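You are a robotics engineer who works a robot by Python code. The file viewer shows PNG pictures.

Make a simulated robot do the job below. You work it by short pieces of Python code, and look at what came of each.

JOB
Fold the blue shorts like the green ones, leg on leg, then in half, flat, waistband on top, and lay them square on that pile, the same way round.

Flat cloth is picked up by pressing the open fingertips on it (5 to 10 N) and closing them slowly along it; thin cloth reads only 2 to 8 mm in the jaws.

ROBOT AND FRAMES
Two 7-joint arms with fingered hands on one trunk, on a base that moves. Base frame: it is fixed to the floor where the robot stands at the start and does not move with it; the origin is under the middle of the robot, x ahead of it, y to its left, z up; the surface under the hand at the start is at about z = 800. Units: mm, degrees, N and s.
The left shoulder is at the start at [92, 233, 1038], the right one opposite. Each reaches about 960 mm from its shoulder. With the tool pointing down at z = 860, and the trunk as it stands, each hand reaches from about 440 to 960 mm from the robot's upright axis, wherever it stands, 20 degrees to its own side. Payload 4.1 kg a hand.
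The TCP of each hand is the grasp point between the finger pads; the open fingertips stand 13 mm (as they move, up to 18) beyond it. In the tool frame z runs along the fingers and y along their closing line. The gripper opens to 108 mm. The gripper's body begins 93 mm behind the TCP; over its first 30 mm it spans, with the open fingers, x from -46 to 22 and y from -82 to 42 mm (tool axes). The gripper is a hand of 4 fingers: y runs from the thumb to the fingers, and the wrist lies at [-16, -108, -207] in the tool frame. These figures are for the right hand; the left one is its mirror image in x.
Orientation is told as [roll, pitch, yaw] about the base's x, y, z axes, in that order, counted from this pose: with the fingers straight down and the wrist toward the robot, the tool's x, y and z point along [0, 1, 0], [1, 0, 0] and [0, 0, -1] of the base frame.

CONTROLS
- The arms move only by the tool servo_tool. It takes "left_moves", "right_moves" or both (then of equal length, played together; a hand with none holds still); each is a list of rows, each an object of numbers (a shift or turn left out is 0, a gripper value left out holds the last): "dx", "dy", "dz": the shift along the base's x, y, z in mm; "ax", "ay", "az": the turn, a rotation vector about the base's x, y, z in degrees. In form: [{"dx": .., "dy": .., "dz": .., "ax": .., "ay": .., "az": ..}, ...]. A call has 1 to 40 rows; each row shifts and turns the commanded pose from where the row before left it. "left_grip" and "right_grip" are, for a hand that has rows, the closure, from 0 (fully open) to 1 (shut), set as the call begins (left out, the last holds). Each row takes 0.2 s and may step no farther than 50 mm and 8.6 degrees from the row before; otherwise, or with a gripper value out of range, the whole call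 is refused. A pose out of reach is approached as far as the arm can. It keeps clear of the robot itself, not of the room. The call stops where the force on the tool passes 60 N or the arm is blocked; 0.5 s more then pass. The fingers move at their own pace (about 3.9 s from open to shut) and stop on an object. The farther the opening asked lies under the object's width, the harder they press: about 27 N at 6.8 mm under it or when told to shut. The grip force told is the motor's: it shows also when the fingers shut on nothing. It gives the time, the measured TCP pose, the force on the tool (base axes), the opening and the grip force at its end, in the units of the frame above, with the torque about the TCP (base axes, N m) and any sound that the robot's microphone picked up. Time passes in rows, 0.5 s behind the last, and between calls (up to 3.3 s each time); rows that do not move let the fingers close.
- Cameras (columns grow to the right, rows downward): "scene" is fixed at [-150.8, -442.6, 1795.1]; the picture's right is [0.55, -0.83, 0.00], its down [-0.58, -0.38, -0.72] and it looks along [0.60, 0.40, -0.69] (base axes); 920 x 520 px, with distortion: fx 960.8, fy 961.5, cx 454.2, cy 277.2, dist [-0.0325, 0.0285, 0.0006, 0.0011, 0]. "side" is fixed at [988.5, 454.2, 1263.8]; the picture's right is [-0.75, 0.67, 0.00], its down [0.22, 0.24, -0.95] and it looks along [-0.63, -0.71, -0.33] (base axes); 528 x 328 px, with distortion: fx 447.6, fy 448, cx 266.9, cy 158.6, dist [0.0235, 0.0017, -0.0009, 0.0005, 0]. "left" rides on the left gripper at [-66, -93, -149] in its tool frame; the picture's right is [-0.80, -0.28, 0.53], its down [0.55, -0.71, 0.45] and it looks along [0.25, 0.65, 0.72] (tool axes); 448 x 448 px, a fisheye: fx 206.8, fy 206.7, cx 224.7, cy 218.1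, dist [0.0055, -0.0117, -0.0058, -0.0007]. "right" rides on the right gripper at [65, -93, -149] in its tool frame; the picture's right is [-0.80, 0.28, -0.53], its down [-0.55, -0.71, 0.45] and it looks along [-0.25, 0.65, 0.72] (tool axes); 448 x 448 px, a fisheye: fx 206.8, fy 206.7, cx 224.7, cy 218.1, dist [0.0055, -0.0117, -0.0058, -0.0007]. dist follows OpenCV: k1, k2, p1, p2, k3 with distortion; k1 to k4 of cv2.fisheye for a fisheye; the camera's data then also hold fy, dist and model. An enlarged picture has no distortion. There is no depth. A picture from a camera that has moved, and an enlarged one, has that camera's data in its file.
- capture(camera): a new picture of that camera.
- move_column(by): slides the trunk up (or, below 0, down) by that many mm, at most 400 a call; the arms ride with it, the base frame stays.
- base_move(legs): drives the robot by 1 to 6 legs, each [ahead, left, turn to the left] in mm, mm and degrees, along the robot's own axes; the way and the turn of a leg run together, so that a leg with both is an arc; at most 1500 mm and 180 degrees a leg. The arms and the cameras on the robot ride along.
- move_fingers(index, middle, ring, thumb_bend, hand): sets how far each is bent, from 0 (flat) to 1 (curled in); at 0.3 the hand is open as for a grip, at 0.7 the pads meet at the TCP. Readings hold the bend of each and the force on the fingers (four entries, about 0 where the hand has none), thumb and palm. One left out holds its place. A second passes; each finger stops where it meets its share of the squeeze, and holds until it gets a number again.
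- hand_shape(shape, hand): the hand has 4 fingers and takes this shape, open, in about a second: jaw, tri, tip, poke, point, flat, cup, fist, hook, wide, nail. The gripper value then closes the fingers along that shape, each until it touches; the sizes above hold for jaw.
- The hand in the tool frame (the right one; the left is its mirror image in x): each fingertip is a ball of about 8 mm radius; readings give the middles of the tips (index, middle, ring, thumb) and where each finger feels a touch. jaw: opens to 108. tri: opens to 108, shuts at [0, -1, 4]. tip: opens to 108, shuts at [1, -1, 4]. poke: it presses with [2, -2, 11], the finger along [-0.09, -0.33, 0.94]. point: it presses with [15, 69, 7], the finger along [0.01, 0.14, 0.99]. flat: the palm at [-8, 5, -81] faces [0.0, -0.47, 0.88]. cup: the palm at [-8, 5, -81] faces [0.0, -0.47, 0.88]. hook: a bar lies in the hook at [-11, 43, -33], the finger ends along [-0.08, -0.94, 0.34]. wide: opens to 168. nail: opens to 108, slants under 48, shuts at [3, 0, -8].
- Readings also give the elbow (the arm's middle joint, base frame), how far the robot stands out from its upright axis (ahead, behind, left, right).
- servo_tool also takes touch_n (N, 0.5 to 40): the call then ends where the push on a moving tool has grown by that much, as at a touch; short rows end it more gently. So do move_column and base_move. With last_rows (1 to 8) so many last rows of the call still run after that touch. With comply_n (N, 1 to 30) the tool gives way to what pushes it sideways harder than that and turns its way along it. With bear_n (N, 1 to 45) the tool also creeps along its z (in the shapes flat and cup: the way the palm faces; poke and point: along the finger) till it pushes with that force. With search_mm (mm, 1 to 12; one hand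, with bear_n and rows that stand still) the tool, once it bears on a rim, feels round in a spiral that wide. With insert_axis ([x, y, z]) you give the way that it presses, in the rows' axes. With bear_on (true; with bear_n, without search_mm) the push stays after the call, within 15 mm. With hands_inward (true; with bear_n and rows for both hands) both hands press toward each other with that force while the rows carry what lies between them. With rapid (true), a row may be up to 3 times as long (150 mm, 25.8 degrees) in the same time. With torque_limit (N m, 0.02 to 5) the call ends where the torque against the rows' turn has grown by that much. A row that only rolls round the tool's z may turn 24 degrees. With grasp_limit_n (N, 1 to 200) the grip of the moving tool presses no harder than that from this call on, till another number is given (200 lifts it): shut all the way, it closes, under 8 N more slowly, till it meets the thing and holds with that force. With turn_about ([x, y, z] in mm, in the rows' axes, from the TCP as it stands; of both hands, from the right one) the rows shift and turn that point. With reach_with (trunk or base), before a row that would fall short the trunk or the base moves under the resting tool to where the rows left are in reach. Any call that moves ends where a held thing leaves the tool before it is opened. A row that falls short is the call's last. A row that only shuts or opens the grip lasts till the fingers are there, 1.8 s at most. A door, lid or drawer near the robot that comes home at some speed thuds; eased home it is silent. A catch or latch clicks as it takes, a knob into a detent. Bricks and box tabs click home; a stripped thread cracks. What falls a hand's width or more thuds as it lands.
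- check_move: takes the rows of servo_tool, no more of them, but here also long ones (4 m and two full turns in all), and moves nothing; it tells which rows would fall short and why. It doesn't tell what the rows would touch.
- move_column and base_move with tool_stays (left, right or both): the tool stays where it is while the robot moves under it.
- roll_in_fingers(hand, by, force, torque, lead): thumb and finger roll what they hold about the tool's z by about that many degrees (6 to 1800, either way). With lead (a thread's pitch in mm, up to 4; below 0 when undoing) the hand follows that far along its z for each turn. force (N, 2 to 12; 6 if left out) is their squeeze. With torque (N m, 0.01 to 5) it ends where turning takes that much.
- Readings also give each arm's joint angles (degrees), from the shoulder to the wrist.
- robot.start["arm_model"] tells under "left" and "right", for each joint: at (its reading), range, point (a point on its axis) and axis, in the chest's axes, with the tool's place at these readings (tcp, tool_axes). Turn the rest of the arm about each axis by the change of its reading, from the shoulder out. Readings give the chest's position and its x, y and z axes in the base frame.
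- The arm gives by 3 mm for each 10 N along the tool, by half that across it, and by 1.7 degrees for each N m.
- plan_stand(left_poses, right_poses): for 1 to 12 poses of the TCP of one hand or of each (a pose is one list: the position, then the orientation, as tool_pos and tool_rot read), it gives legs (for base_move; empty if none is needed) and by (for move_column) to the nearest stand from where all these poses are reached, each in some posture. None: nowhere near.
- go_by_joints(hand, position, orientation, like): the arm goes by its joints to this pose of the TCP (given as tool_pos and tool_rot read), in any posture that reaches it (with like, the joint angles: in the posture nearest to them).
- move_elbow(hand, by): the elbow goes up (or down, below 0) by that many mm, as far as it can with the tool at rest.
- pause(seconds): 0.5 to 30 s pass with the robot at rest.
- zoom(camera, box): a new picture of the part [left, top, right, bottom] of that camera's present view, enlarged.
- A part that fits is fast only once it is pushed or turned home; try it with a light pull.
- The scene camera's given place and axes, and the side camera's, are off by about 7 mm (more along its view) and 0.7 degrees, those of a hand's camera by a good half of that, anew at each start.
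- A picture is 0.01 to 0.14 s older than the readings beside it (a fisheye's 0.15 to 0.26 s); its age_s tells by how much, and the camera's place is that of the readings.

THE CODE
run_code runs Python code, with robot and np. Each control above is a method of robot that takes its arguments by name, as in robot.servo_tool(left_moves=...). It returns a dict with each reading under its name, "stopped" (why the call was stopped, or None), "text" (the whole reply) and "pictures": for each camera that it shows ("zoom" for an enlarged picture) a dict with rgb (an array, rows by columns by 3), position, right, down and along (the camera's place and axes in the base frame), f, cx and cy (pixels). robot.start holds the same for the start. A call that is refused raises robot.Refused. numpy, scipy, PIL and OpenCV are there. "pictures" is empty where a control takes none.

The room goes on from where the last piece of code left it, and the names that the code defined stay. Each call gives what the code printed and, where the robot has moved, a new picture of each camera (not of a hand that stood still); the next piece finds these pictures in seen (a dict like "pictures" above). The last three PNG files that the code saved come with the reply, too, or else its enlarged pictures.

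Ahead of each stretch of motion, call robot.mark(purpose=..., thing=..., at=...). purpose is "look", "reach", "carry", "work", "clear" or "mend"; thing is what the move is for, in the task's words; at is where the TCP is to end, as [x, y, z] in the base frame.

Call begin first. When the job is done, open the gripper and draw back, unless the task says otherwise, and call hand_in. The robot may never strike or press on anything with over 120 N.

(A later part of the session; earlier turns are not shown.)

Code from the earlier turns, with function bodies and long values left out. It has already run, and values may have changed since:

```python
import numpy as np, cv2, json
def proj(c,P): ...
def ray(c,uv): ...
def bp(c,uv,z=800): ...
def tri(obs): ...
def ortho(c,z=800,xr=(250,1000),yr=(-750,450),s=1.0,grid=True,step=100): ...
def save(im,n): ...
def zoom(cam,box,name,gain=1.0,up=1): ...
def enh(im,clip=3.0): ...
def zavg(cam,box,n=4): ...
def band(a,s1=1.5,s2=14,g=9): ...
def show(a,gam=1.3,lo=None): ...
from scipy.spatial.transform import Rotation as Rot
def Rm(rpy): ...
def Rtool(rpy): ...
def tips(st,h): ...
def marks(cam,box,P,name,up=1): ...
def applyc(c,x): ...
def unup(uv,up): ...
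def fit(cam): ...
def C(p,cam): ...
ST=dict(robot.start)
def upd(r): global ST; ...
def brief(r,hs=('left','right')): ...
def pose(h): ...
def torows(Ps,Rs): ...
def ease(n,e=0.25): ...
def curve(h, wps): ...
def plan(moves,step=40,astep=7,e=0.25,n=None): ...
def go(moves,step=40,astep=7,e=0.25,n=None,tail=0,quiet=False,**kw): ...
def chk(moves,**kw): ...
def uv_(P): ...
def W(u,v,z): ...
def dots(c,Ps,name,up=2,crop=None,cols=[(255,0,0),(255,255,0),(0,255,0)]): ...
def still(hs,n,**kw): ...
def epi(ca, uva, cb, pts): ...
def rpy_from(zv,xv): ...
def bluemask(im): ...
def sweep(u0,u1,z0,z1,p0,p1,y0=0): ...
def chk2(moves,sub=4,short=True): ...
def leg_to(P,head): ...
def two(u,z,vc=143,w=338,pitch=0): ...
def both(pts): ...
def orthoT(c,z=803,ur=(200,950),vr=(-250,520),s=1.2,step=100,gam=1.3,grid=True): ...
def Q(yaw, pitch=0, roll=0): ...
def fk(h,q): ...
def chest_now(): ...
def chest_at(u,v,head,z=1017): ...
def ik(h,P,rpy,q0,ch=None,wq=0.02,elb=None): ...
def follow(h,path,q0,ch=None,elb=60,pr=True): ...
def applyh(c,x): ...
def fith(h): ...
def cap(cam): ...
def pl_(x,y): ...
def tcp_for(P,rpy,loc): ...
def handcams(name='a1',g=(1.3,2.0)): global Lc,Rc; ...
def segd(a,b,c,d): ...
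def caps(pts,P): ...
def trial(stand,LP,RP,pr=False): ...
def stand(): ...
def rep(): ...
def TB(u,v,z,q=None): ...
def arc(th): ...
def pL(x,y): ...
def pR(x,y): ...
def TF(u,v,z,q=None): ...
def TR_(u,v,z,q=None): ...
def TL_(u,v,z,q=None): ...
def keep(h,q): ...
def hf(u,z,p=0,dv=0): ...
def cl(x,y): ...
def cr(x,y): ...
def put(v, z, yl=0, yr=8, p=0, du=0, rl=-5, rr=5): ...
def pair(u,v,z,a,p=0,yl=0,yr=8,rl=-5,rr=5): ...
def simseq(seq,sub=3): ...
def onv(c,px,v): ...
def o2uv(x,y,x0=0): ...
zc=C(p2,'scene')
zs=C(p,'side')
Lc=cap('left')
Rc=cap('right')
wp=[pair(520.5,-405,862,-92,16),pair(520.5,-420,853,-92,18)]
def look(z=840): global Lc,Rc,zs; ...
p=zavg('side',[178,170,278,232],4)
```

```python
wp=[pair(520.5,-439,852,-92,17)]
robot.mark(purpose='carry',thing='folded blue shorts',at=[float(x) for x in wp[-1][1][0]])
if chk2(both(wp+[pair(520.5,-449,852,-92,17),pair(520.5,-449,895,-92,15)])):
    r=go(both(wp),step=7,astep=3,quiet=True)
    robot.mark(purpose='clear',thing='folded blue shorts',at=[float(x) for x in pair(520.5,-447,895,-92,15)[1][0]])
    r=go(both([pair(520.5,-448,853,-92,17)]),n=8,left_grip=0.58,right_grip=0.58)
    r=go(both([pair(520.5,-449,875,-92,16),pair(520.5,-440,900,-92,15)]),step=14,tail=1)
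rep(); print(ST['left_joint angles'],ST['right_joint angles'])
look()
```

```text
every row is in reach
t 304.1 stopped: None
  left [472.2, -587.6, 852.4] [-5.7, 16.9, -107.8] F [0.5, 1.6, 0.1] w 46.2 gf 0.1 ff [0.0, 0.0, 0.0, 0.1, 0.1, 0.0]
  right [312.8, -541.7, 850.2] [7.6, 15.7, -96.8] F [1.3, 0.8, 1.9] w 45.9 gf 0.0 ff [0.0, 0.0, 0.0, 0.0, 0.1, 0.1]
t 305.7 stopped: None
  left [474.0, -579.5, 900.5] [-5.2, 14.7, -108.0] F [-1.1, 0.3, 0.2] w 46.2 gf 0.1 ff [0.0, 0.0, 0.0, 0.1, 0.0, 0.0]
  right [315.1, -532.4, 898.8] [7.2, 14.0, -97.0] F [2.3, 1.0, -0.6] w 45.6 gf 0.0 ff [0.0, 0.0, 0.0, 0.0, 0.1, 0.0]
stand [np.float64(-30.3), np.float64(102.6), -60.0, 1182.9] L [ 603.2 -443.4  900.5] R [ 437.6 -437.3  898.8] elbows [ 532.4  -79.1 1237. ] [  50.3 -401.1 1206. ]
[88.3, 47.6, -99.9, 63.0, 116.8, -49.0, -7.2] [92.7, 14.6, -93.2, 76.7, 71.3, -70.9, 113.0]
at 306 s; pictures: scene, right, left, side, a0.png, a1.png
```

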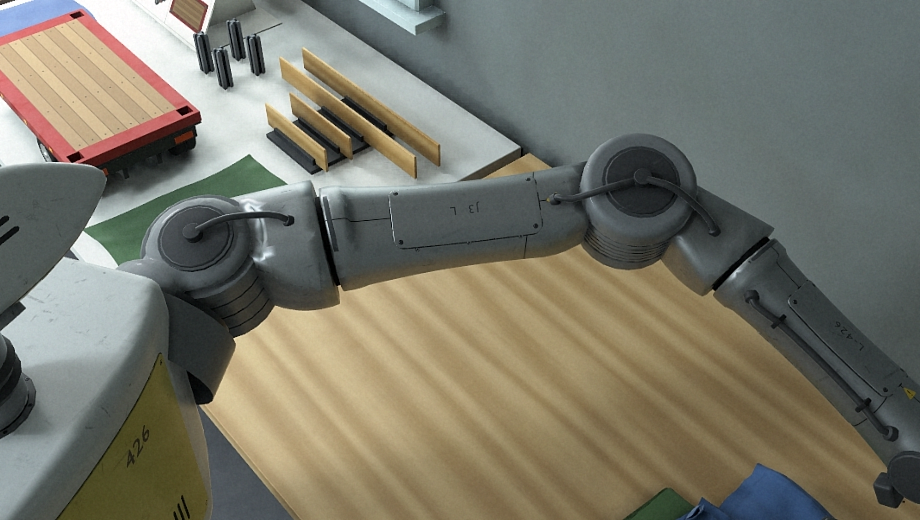

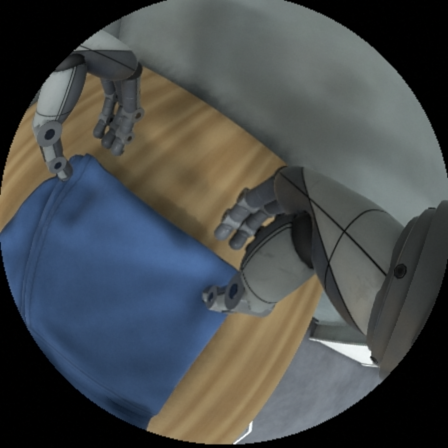

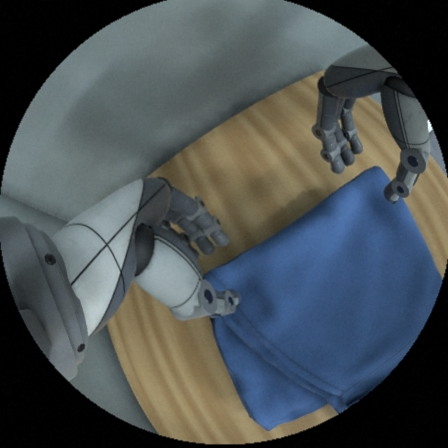

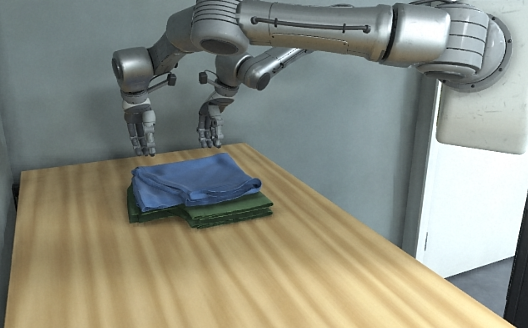

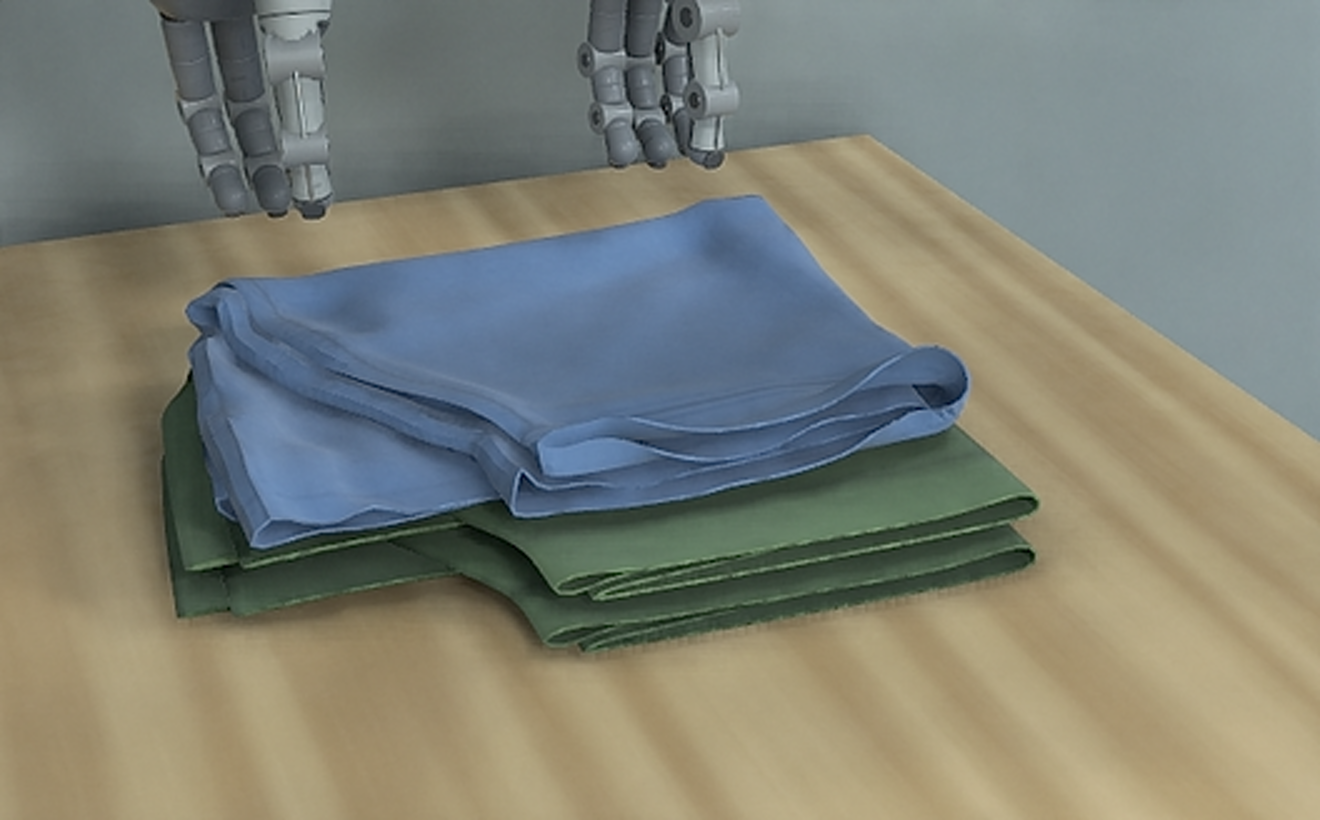

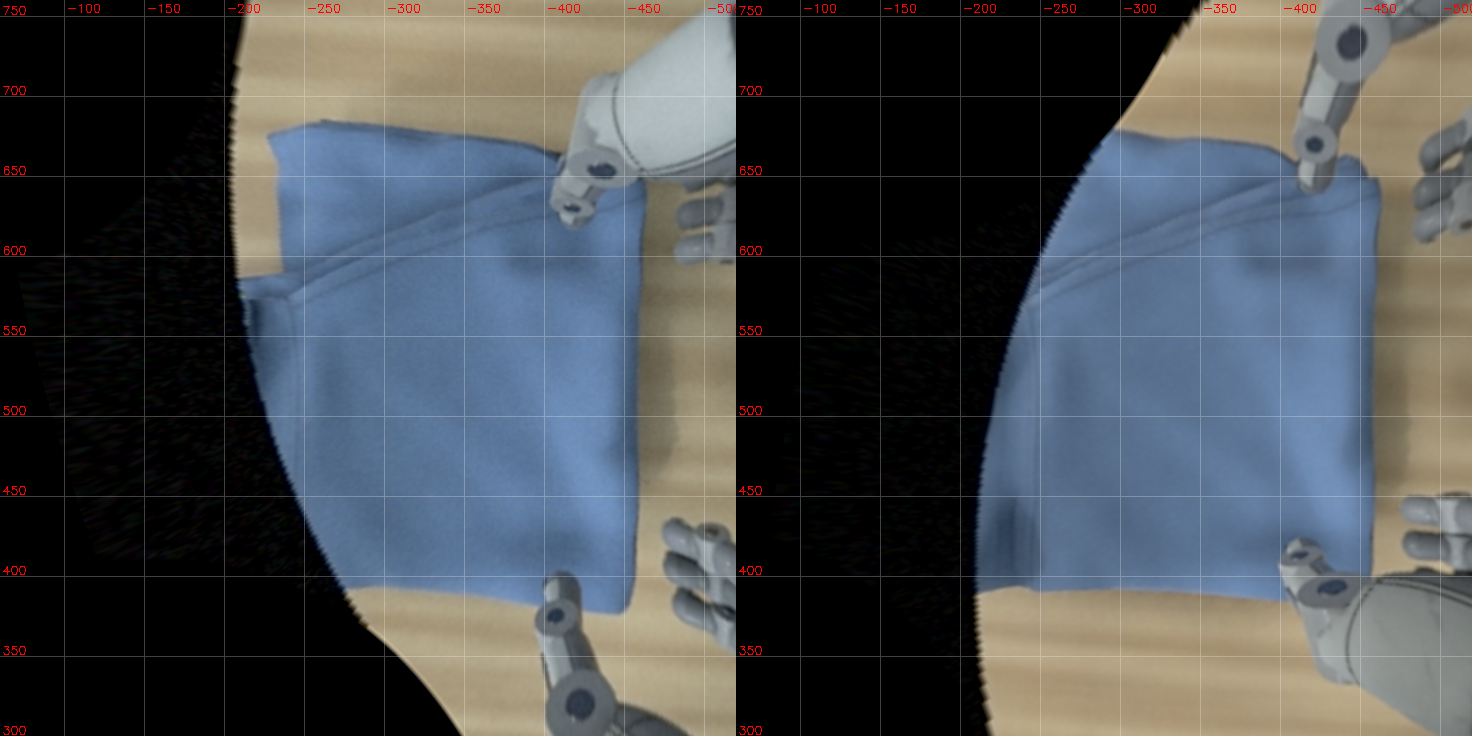

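```python
T90=Rot.from_euler('z',-92,degrees=True)
fq=lambda q:(T90*Rot.from_euler('xyz',q,degrees=True)).as_euler('xyz',degrees=True)
sL=fq(Q(-8,15,-9)); sR=fq(Q(10,15,9))
FL=np.array(ST['left_fingertips']); FR=np.array(ST['right_fingertips'])
def ft(vl,vr,z,ul=547,ur=420):
    return (tcp_for(W(ul,vl,z),sL,FL[1]),sL),(tcp_for(W(ur,vr,z),sR,FR[1]),sR)
a=ft(-232,-229,840)
for (P,q),F in zip(a,(FL,FR)):
    print(uv_(P).round(),[uv_(t).round() for t in P+F@Rtool(q).T],'cam',uv_(P+Rtool(q)@np.array([-66 if F is FL else 65,-93,-149])).round())
path=[ft(-330,-327,893,ul=570,ur=424),ft(-245,-242,880),ft(-233,-230,858),a,ft(-190,-187,840),ft(-170,-167,880)]
follow('left',[p[0] for p in path],ST['left_joint angles']); follow('right',[p[1] for p in path],ST['right_joint angles'])
chk2(both(path))
```

```text
[ 545. -201.  853.] [array([ 530., -226.,  844.]), array([ 547., -232.,  840.]), array([ 565., -235.,  839.]), array([ 554., -171.,  857.])] cam [ 522. -141. 1030.]
[ 424. -200.  853.] [array([ 439., -226.,  844.]), array([ 420., -229.,  840.]), array([ 403., -233.,  840.]), array([ 416., -170.,  857.])] cam [ 447. -140. 1029.]
left [ 568.3 -298.8  906.3] [ 81  71 -92  96 111 -47  -5] err 0.0 elbow [ 595.   65. 1248.] wrist [ 636. -253. 1126.]
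left [ 545.3 -213.8  893.3] [ 74  82 -88 113 102 -44   1] err 0.0 elbow [ 602.  148. 1246.] wrist [ 613. -168. 1113.]
left [ 545.3 -201.8  871.3] [ 72  83 -90 114 100 -41   1] err 0.0 elbow [ 602.  153. 1240.] wrist [ 613. -156. 1091.]
left [ 545.3 -200.8  853.3] [ 73  82 -94 113  99 -39   1] err 0.0 elbow [ 603.  146. 1238.] wrist [ 613. -155. 1073.]
left [ 545.3 -158.8  853.3] [ 69  87 -92 118  98 -38   0] err 0.0 elbow [ 599.  185. 1243.] wrist [ 613. -113. 1073.]
left [ 545.3 -138.8  893.3] [ 64  93 -81 122 101 -44  -1] err 0.0 elbow [ 592.  220. 1252.] wrist [ 613.  -93. 1113.]
right [ 428.1 -298.   906. ] [ 98  13 -97  97  66 -71 137] err 0.0 elbow [  67. -389. 1238.] wrist [ 360. -249. 1124.]
right [ 424.1 -213.   893. ] [101   7 -98 102  66 -74 148] err 0.0 elbow [ 101. -356. 1240.] wrist [ 356. -164. 1112.]
right [ 424.1 -201.   871. ] [ 102    4 -101  101   66  -71  151] err 0.0 elbow [ 113. -343. 1239.] wrist [ 356. -152. 1090.]
right [ 424.1 -200.   853. ] [ 103    3 -105  100   66  -68  153] err 0.0 elbow [ 119. -335. 1239.] wrist [ 356. -151. 1072.]
right [ 424.1 -158.   853. ] [ 104   -1 -104  101   67  -70  157] err 0.0 elbow [ 136. -312. 1240.] wrist [ 356. -109. 1072.]
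right [ 424.1 -138.   893. ] [104   0 -96 103  68 -77 155] err 0.0 elbow [ 133. -315. 1243.] wrist [ 356.  -89. 1112.]
every row is in reach
at 306 s; pictures: scene, side
```

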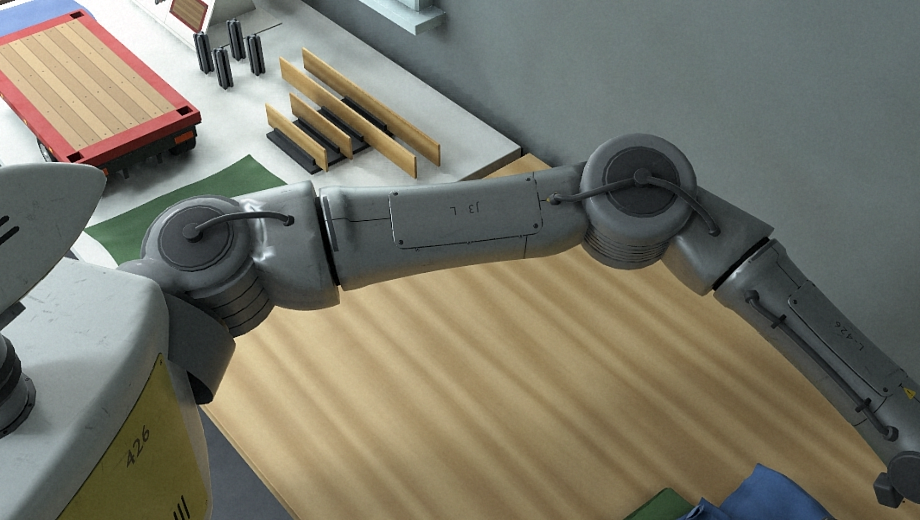

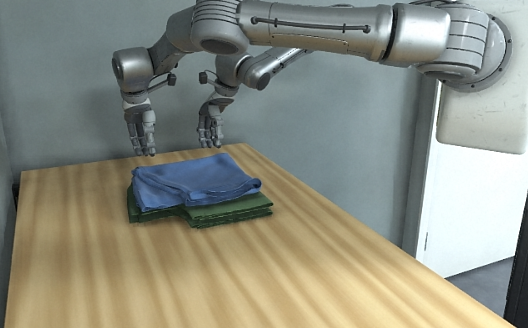

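```python
robot.mark(purpose='reach',thing='waistband of the blue shorts',at=[float(x) for x in a[1][0]])
r=go(both([ft(-370,-365,895,ul=575,ur=424),ft(-265,-262,888),ft(-236,-233,872)]),step=26,tail=1)
rep(); print(ST['left_joint angles'],ST['right_joint angles'])
for h in ('left','right'): print(h,[uv_(t).round(1) for t in tips(ST,h)])
look(846)
handcams('a2',g=(1.6,1.6))
```

```text
t 309.1 stopped: None
  left [477.5, -333.9, 885.2] [-10.8, 13.6, -116.6] F [0.2, -0.7, 0.8] w 46.2 gf 0.0 ff [0.1, 0.0, 0.1, 0.0, 0.0, 0.0]
  right [360.9, -303.6, 885.5] [11.6, 13.3, -93.7] F [1.0, -0.1, 1.7] w 45.6 gf 0.0 ff [0.1, 0.0, 0.1, 0.0, 0.0, 0.0]
stand [np.float64(-30.3), np.float64(102.6), -60.0, 1181.9] L [ 545.5 -204.7  885.2] R [ 425.1 -204.3  885.5] elbows [ 591.7  136.4 1287.9] [  95.4 -359.6 1201. ]
[88.8, 82.1, -108.8, 114.7, 105.3, -35.4, 0.0] [94.7, 5.8, -93.2, 101.7, 62.3, -80.6, 145.5]
left [array([ 530.9, -230.1,  875.8]), array([ 547.4, -235.9,  871.9]), array([ 565.2, -238.9,  871.3]), array([ 554. , -174.9,  888.6])]
right [array([ 440.1, -230.4,  876.7]), array([ 421. , -233.3,  872.3]), array([ 403.9, -237.7,  872.9]), array([ 416.8, -173.9,  889.7])]
at 309 s; pictures: scene, right, left, side, a0.png, a1.png, a2.png
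```

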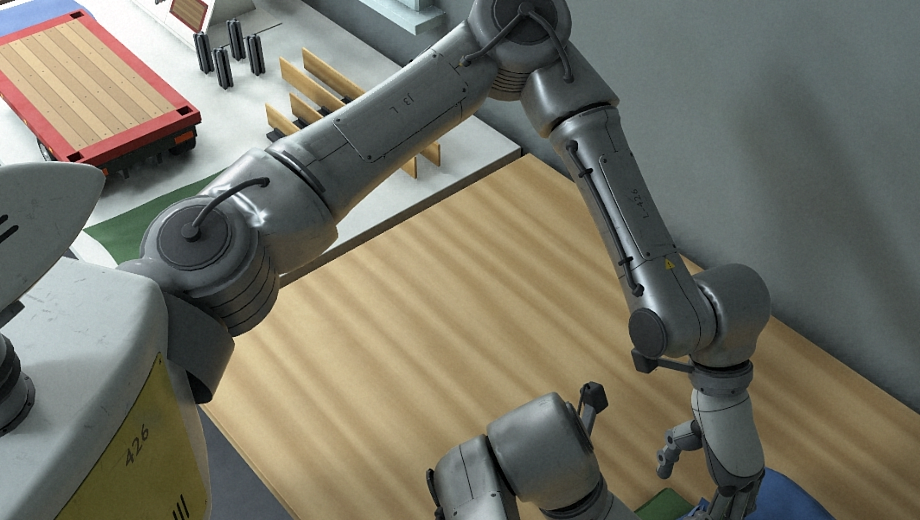

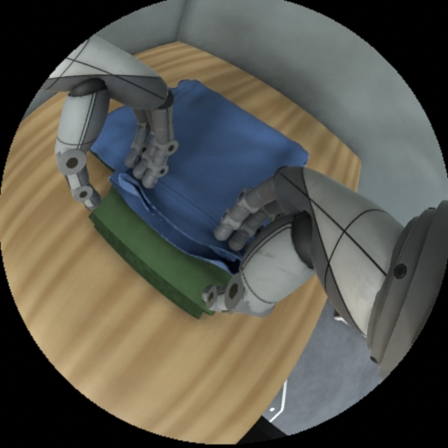

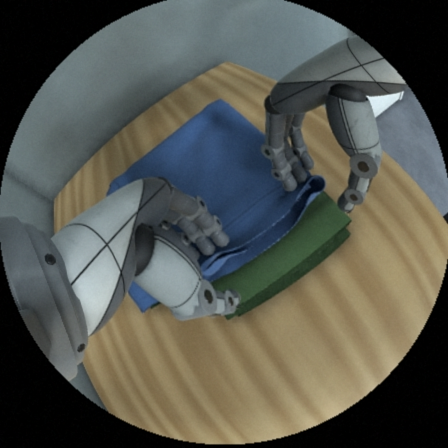

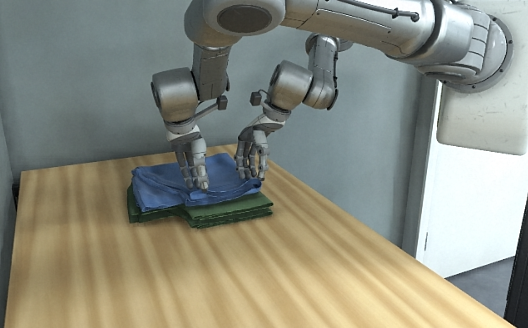

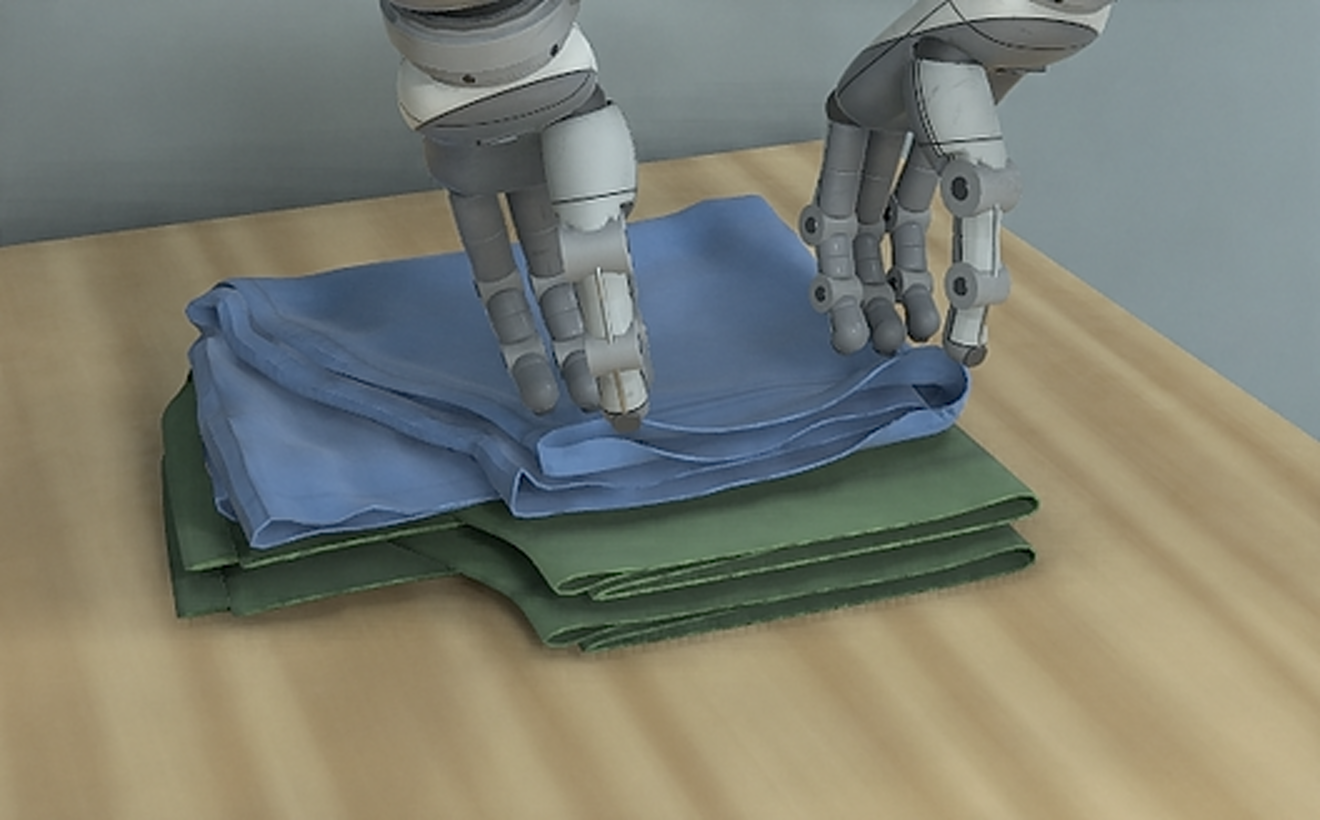

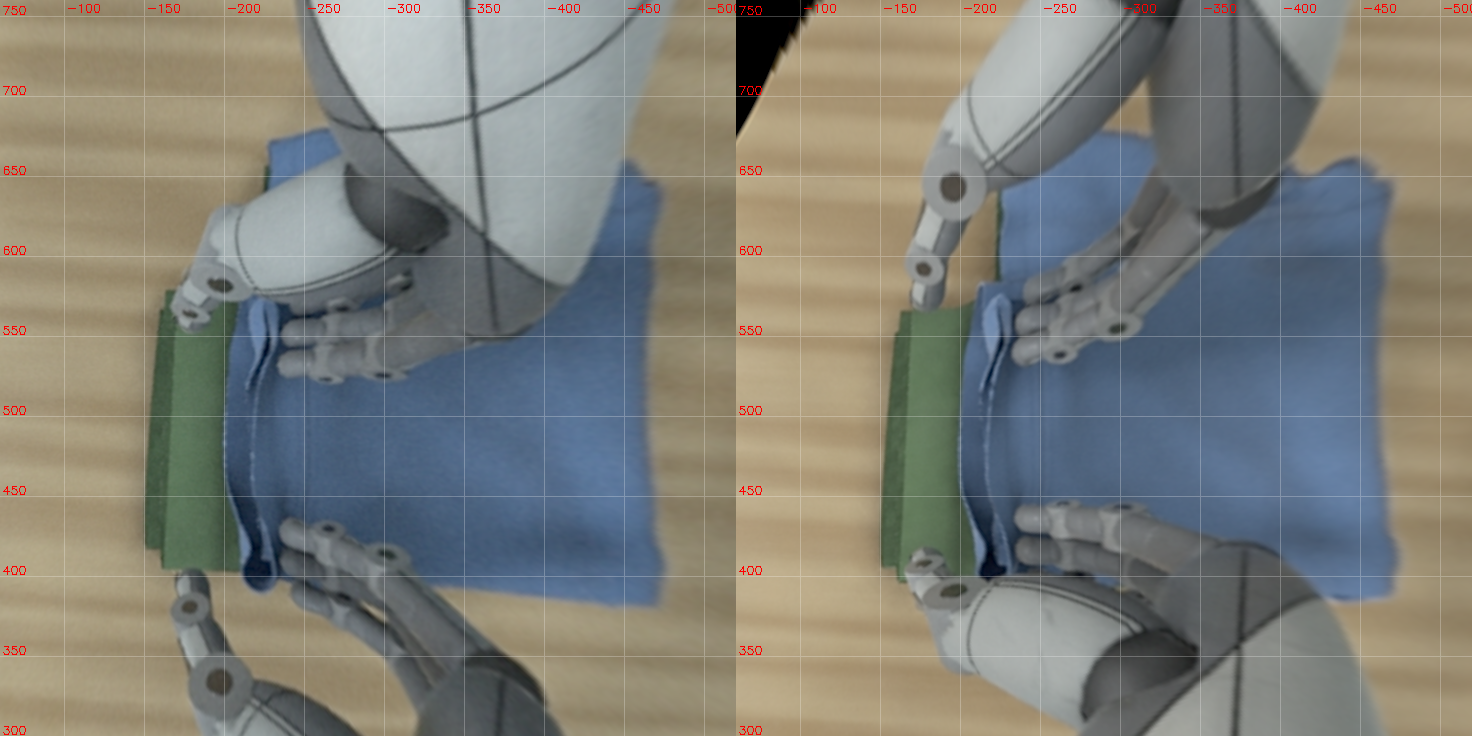

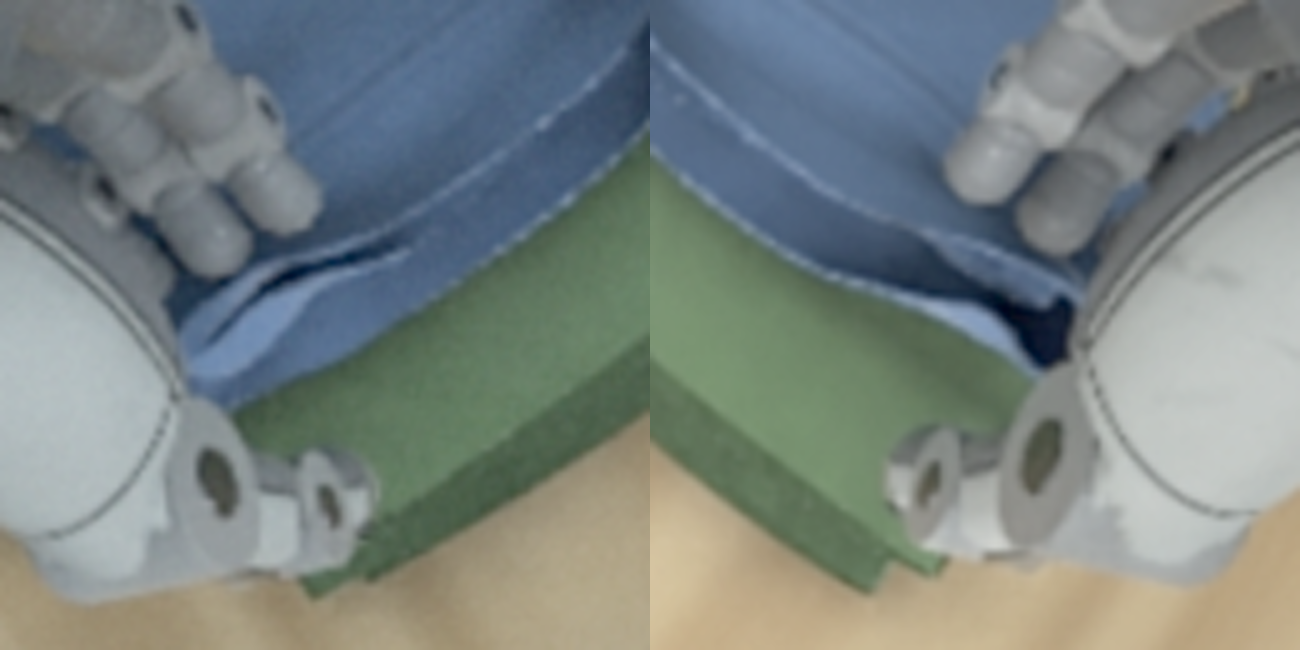

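```python
robot.mark(purpose='work',thing='waistband of the blue shorts',at=[float(x) for x in ft(-208,-206,841)[1][0]])
r=go(both([ft(-233,-231,856),ft(-226,-224,843),ft(-220,-218,841),ft(-206,-204,841)]),step=5,tail=2)
rep()
for h in ('left','right'): print(h,[uv_(t).round(1) for t in tips(ST,h)])
look(846)
handcams('a2',g=(1.6,1.6))
```

```text
t 312.6 stopped: None
  left [484.6, -306.1, 856.3] [-11.4, 12.7, -116.8] F [0.3, -3.3, 4.0] w 46.2 gf 0.1 ff [0.0, 0.0, 0.0, 0.1, 0.0, 0.1]
  right [366.5, -274.7, 854.7] [11.8, 12.8, -93.7] F [1.7, 0.5, 1.8] w 45.6 gf 0.0 ff [0.0, 0.0, 0.0, 0.1, 0.0, 0.1]
stand [np.float64(-30.3), np.float64(102.6), -60.0, 1181.9] L [ 545.5 -176.   856.3] R [ 423.3 -174.9  854.7] elbows [ 593.   155.4 1276. ] [ 107.9 -344.  1175. ]
left [array([ 530.7, -201.5,  847.4]), array([ 547.2, -207.4,  843.3]), array([ 566.2, -209.7,  844.1]), array([ 554. , -146.2,  859.2])]
right [array([ 438.3, -201.1,  846.2]), array([ 420.7, -203.8,  842.9]), array([ 401.9, -206.7,  842.7]), array([ 415. , -144.5,  858.6])]
at 313 s; pictures: scene, right, left, side, a0.png, a1.png, a2.png
```

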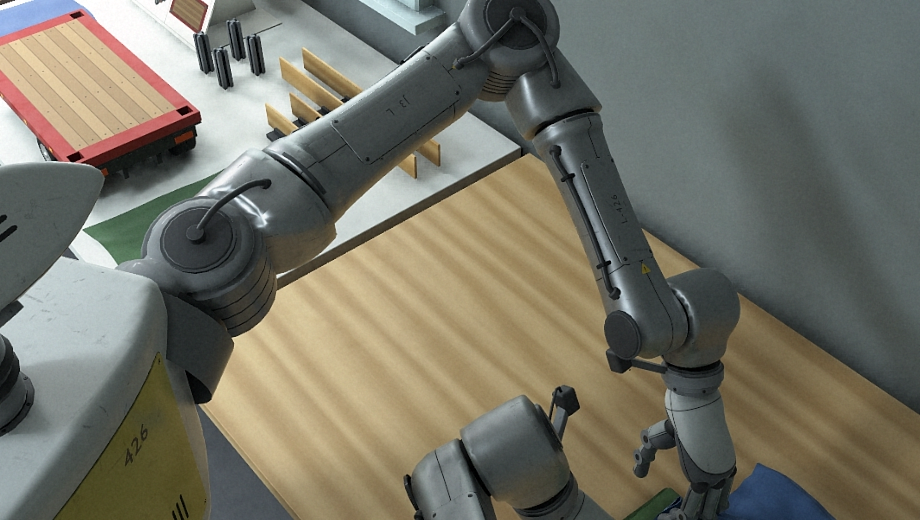

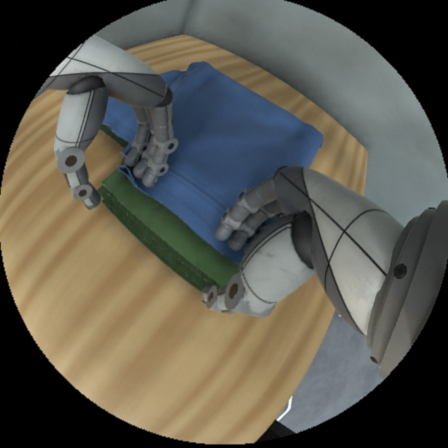

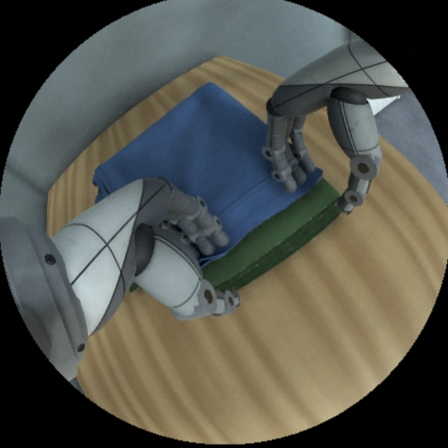

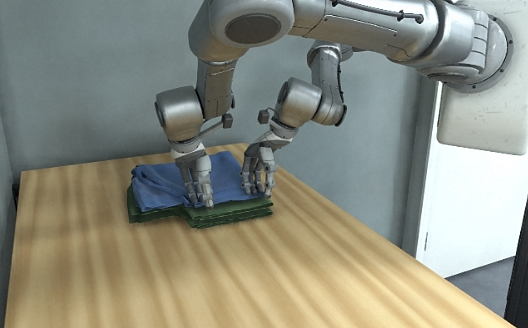

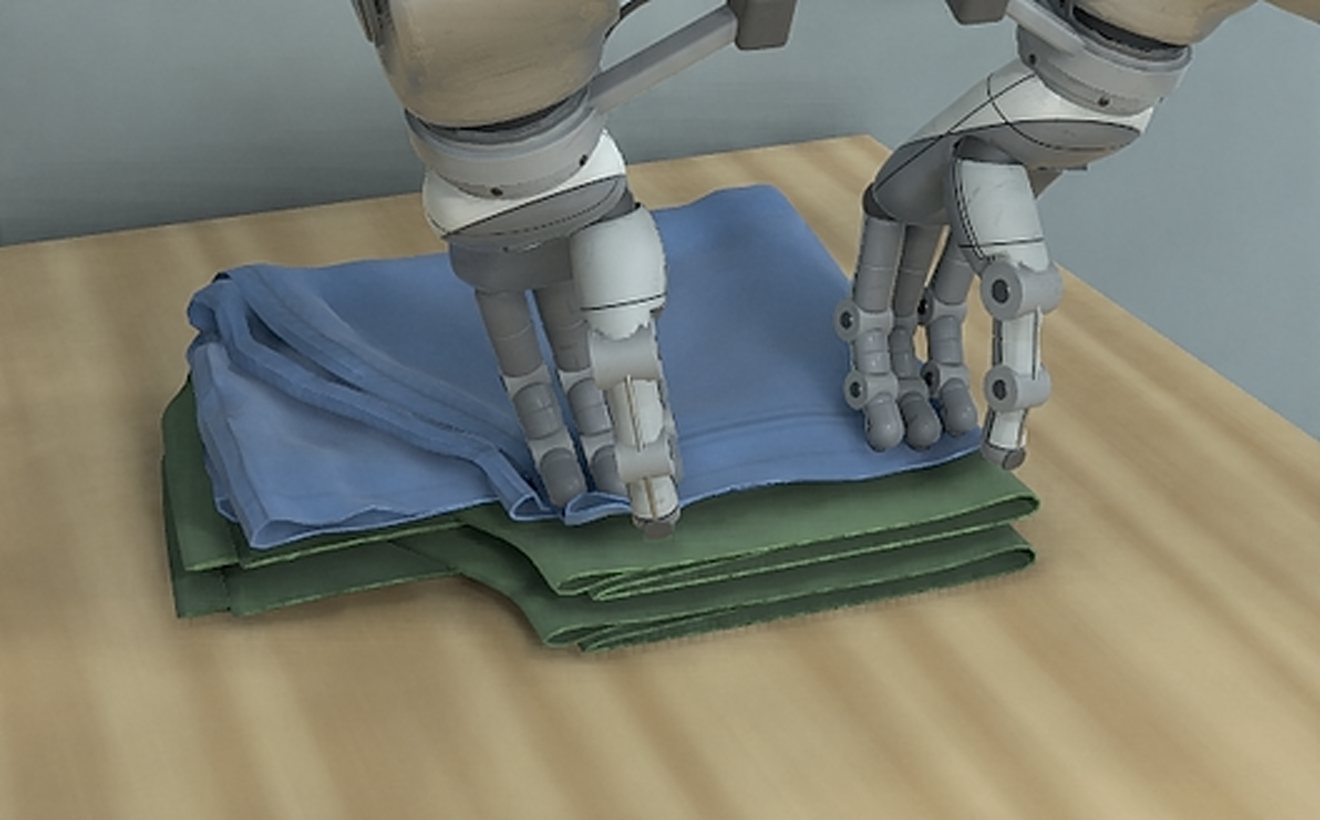

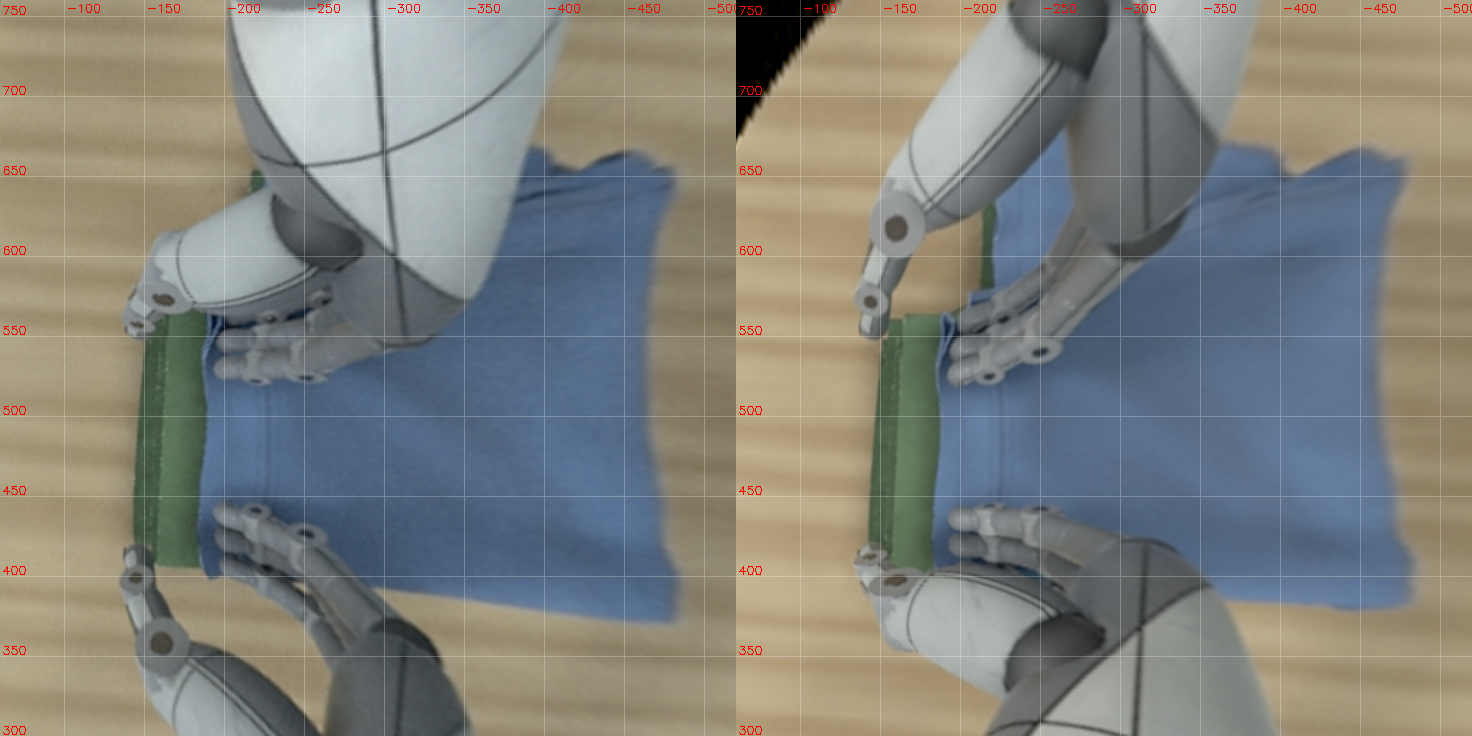

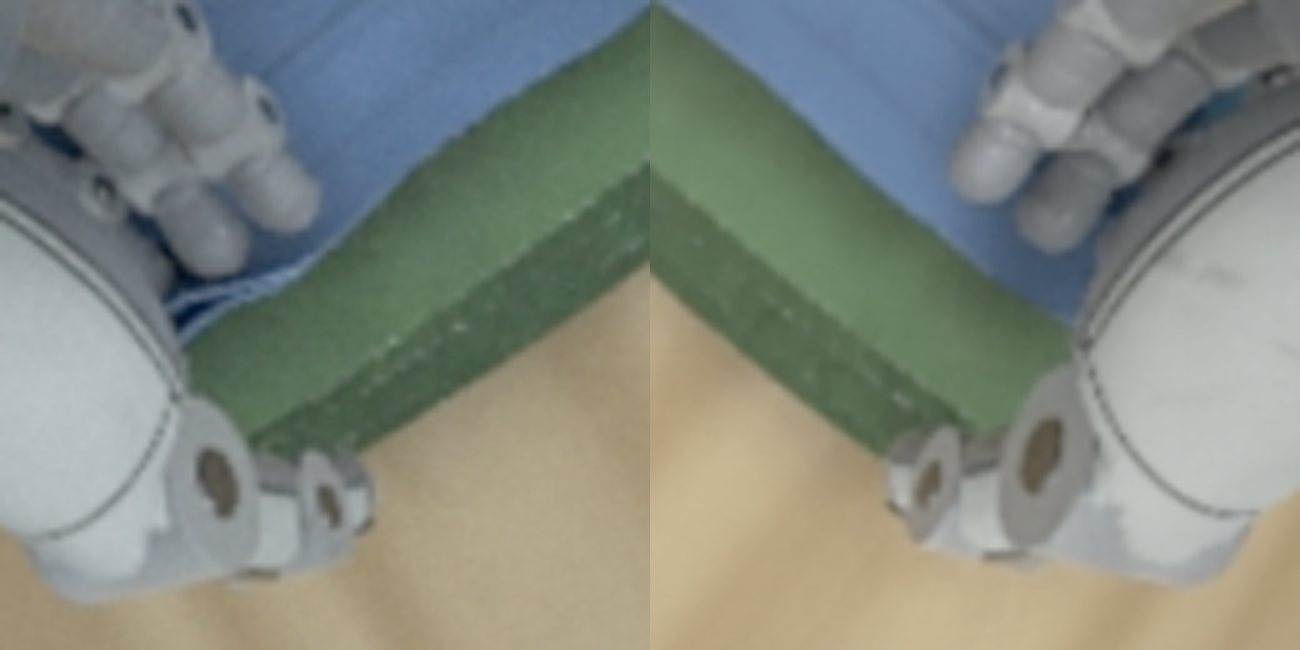

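```python
print(FL,FR)
SHR=np.array([[9,8,4],[-10,8,4],[-28,8,0],[1,-9,3.]]); SHL=SHR*[-1,1,1]
def Fw(h,w): 
    a,b=(SHL,FL) if h=='left' else (SHR,FR); return a+(b-a)*w/46
def fp(vl,vr,z,p,w,ul=547,ur=421,rl=-6,rr=6):
    ql=fq(Q(-8,p,rl)); qr=fq(Q(10,p,rr))
    return (tcp_for(W(ul,vl,z),ql,Fw('left',w)[1]),ql),(tcp_for(W(ur,vr,z),qr,Fw('right',w)[1]),qr)
path=[fp(-215,-212,844,5,36,rl=-8,rr=8),fp(-225,-220,843.5,-6,26,rl=-8,rr=8)]
for (P,q),h in zip(path[-1],('left','right')):
    print(uv_(P).round(),[uv_(t).round(1) for t in P+Fw(h,26)@Rtool(q).T])
pp=path+[fp(-225,-220,843,-6,0,rl=-8,rr=8),fp(-200,-198,853,0,0,rl=-8,rr=8)]
follow('left',[p[0] for p in pp],ST['left_joint angles']); follow('right',[p[1] for p in pp],ST['right_joint angles'])
chk2(both(pp))
p=zavg('side',[178,170,278,232],4); z2=C(p,'side')
save(cv2.resize(show(p['avg'],1.3),None,fx=2.6,fy=2.6,interpolation=cv2.INTER_CUBIC),'a0')
```

```text
[[ -8.3  29.4   4.2]
 [  9.4  32.4   4.2]
 [ 27.2  31.8   1.5]
 [  2.7 -30.8   3.5]] [[  9.3  29.7   4. ]
 [-10.5  30.    4.4]
 [-27.6  31.    0.1]
 [ -3.1 -31.5   2.6]]
[ 542. -202.  846.] [array([ 529.4, -220.2,  845.5]), array([ 547. , -225. ,  843.5]), array([ 565. , -227.4,  844.5]), array([ 545.5, -181.2,  840.1])]
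[ 428. -198.  846.] [array([ 440.1, -217.1,  846. ]), array([ 421. , -220. ,  843.5]), array([ 403.3, -222.5,  845.6]), array([ 424.4, -177.1,  840.7])]
left [ 543.3 -187.2  851.3] [  73   87 -101  120   91  -23    4] err 0.0 elbow [ 598.  184. 1250.] wrist [ 607. -103. 1060.]
left [ 541.6 -201.6  846.1] [ 65  89 -98 120  72  -9  17] err 0.0 elbow [ 598.  204. 1231.] wrist [ 604.  -78. 1035.]
left [ 539.1 -215.   847.2] [  68   87 -101  119   68   -9   21] err 0.0 elbow [ 600.  191. 1232.] wrist [ 601.  -91. 1036.]
left [ 539.2 -190.4  858.2] [ 69  89 -97 122  85 -19   8] err 0.0 elbow [ 597.  202. 1245.] wrist [ 602.  -88. 1059.]
right [ 426.8 -186.   851.4] [ 104   -4 -105   98   65  -77  156] err 0.0 elbow [ 145. -295. 1234.] wrist [ 365.  -98. 1060.]
right [ 428.  -198.   846.3] [ 108  -10 -110   94   66  -82  159] err 0.0 elbow [ 166. -256. 1239.] wrist [ 371.  -71. 1034.]
right [ 429.3 -210.3  847.1] [ 108   -9 -111   94   66  -81  158] err 0.0 elbow [ 162. -262. 1240.] wrist [ 372.  -83. 1035.]
right [ 429.2 -188.7  858.1] [ 107   -6 -106   97   66  -81  157] err 0.0 elbow [ 154. -278. 1241.] wrist [ 370.  -83. 1058.]
every row is in reach
at 313 s; pictures: scene, side, a0.png
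```

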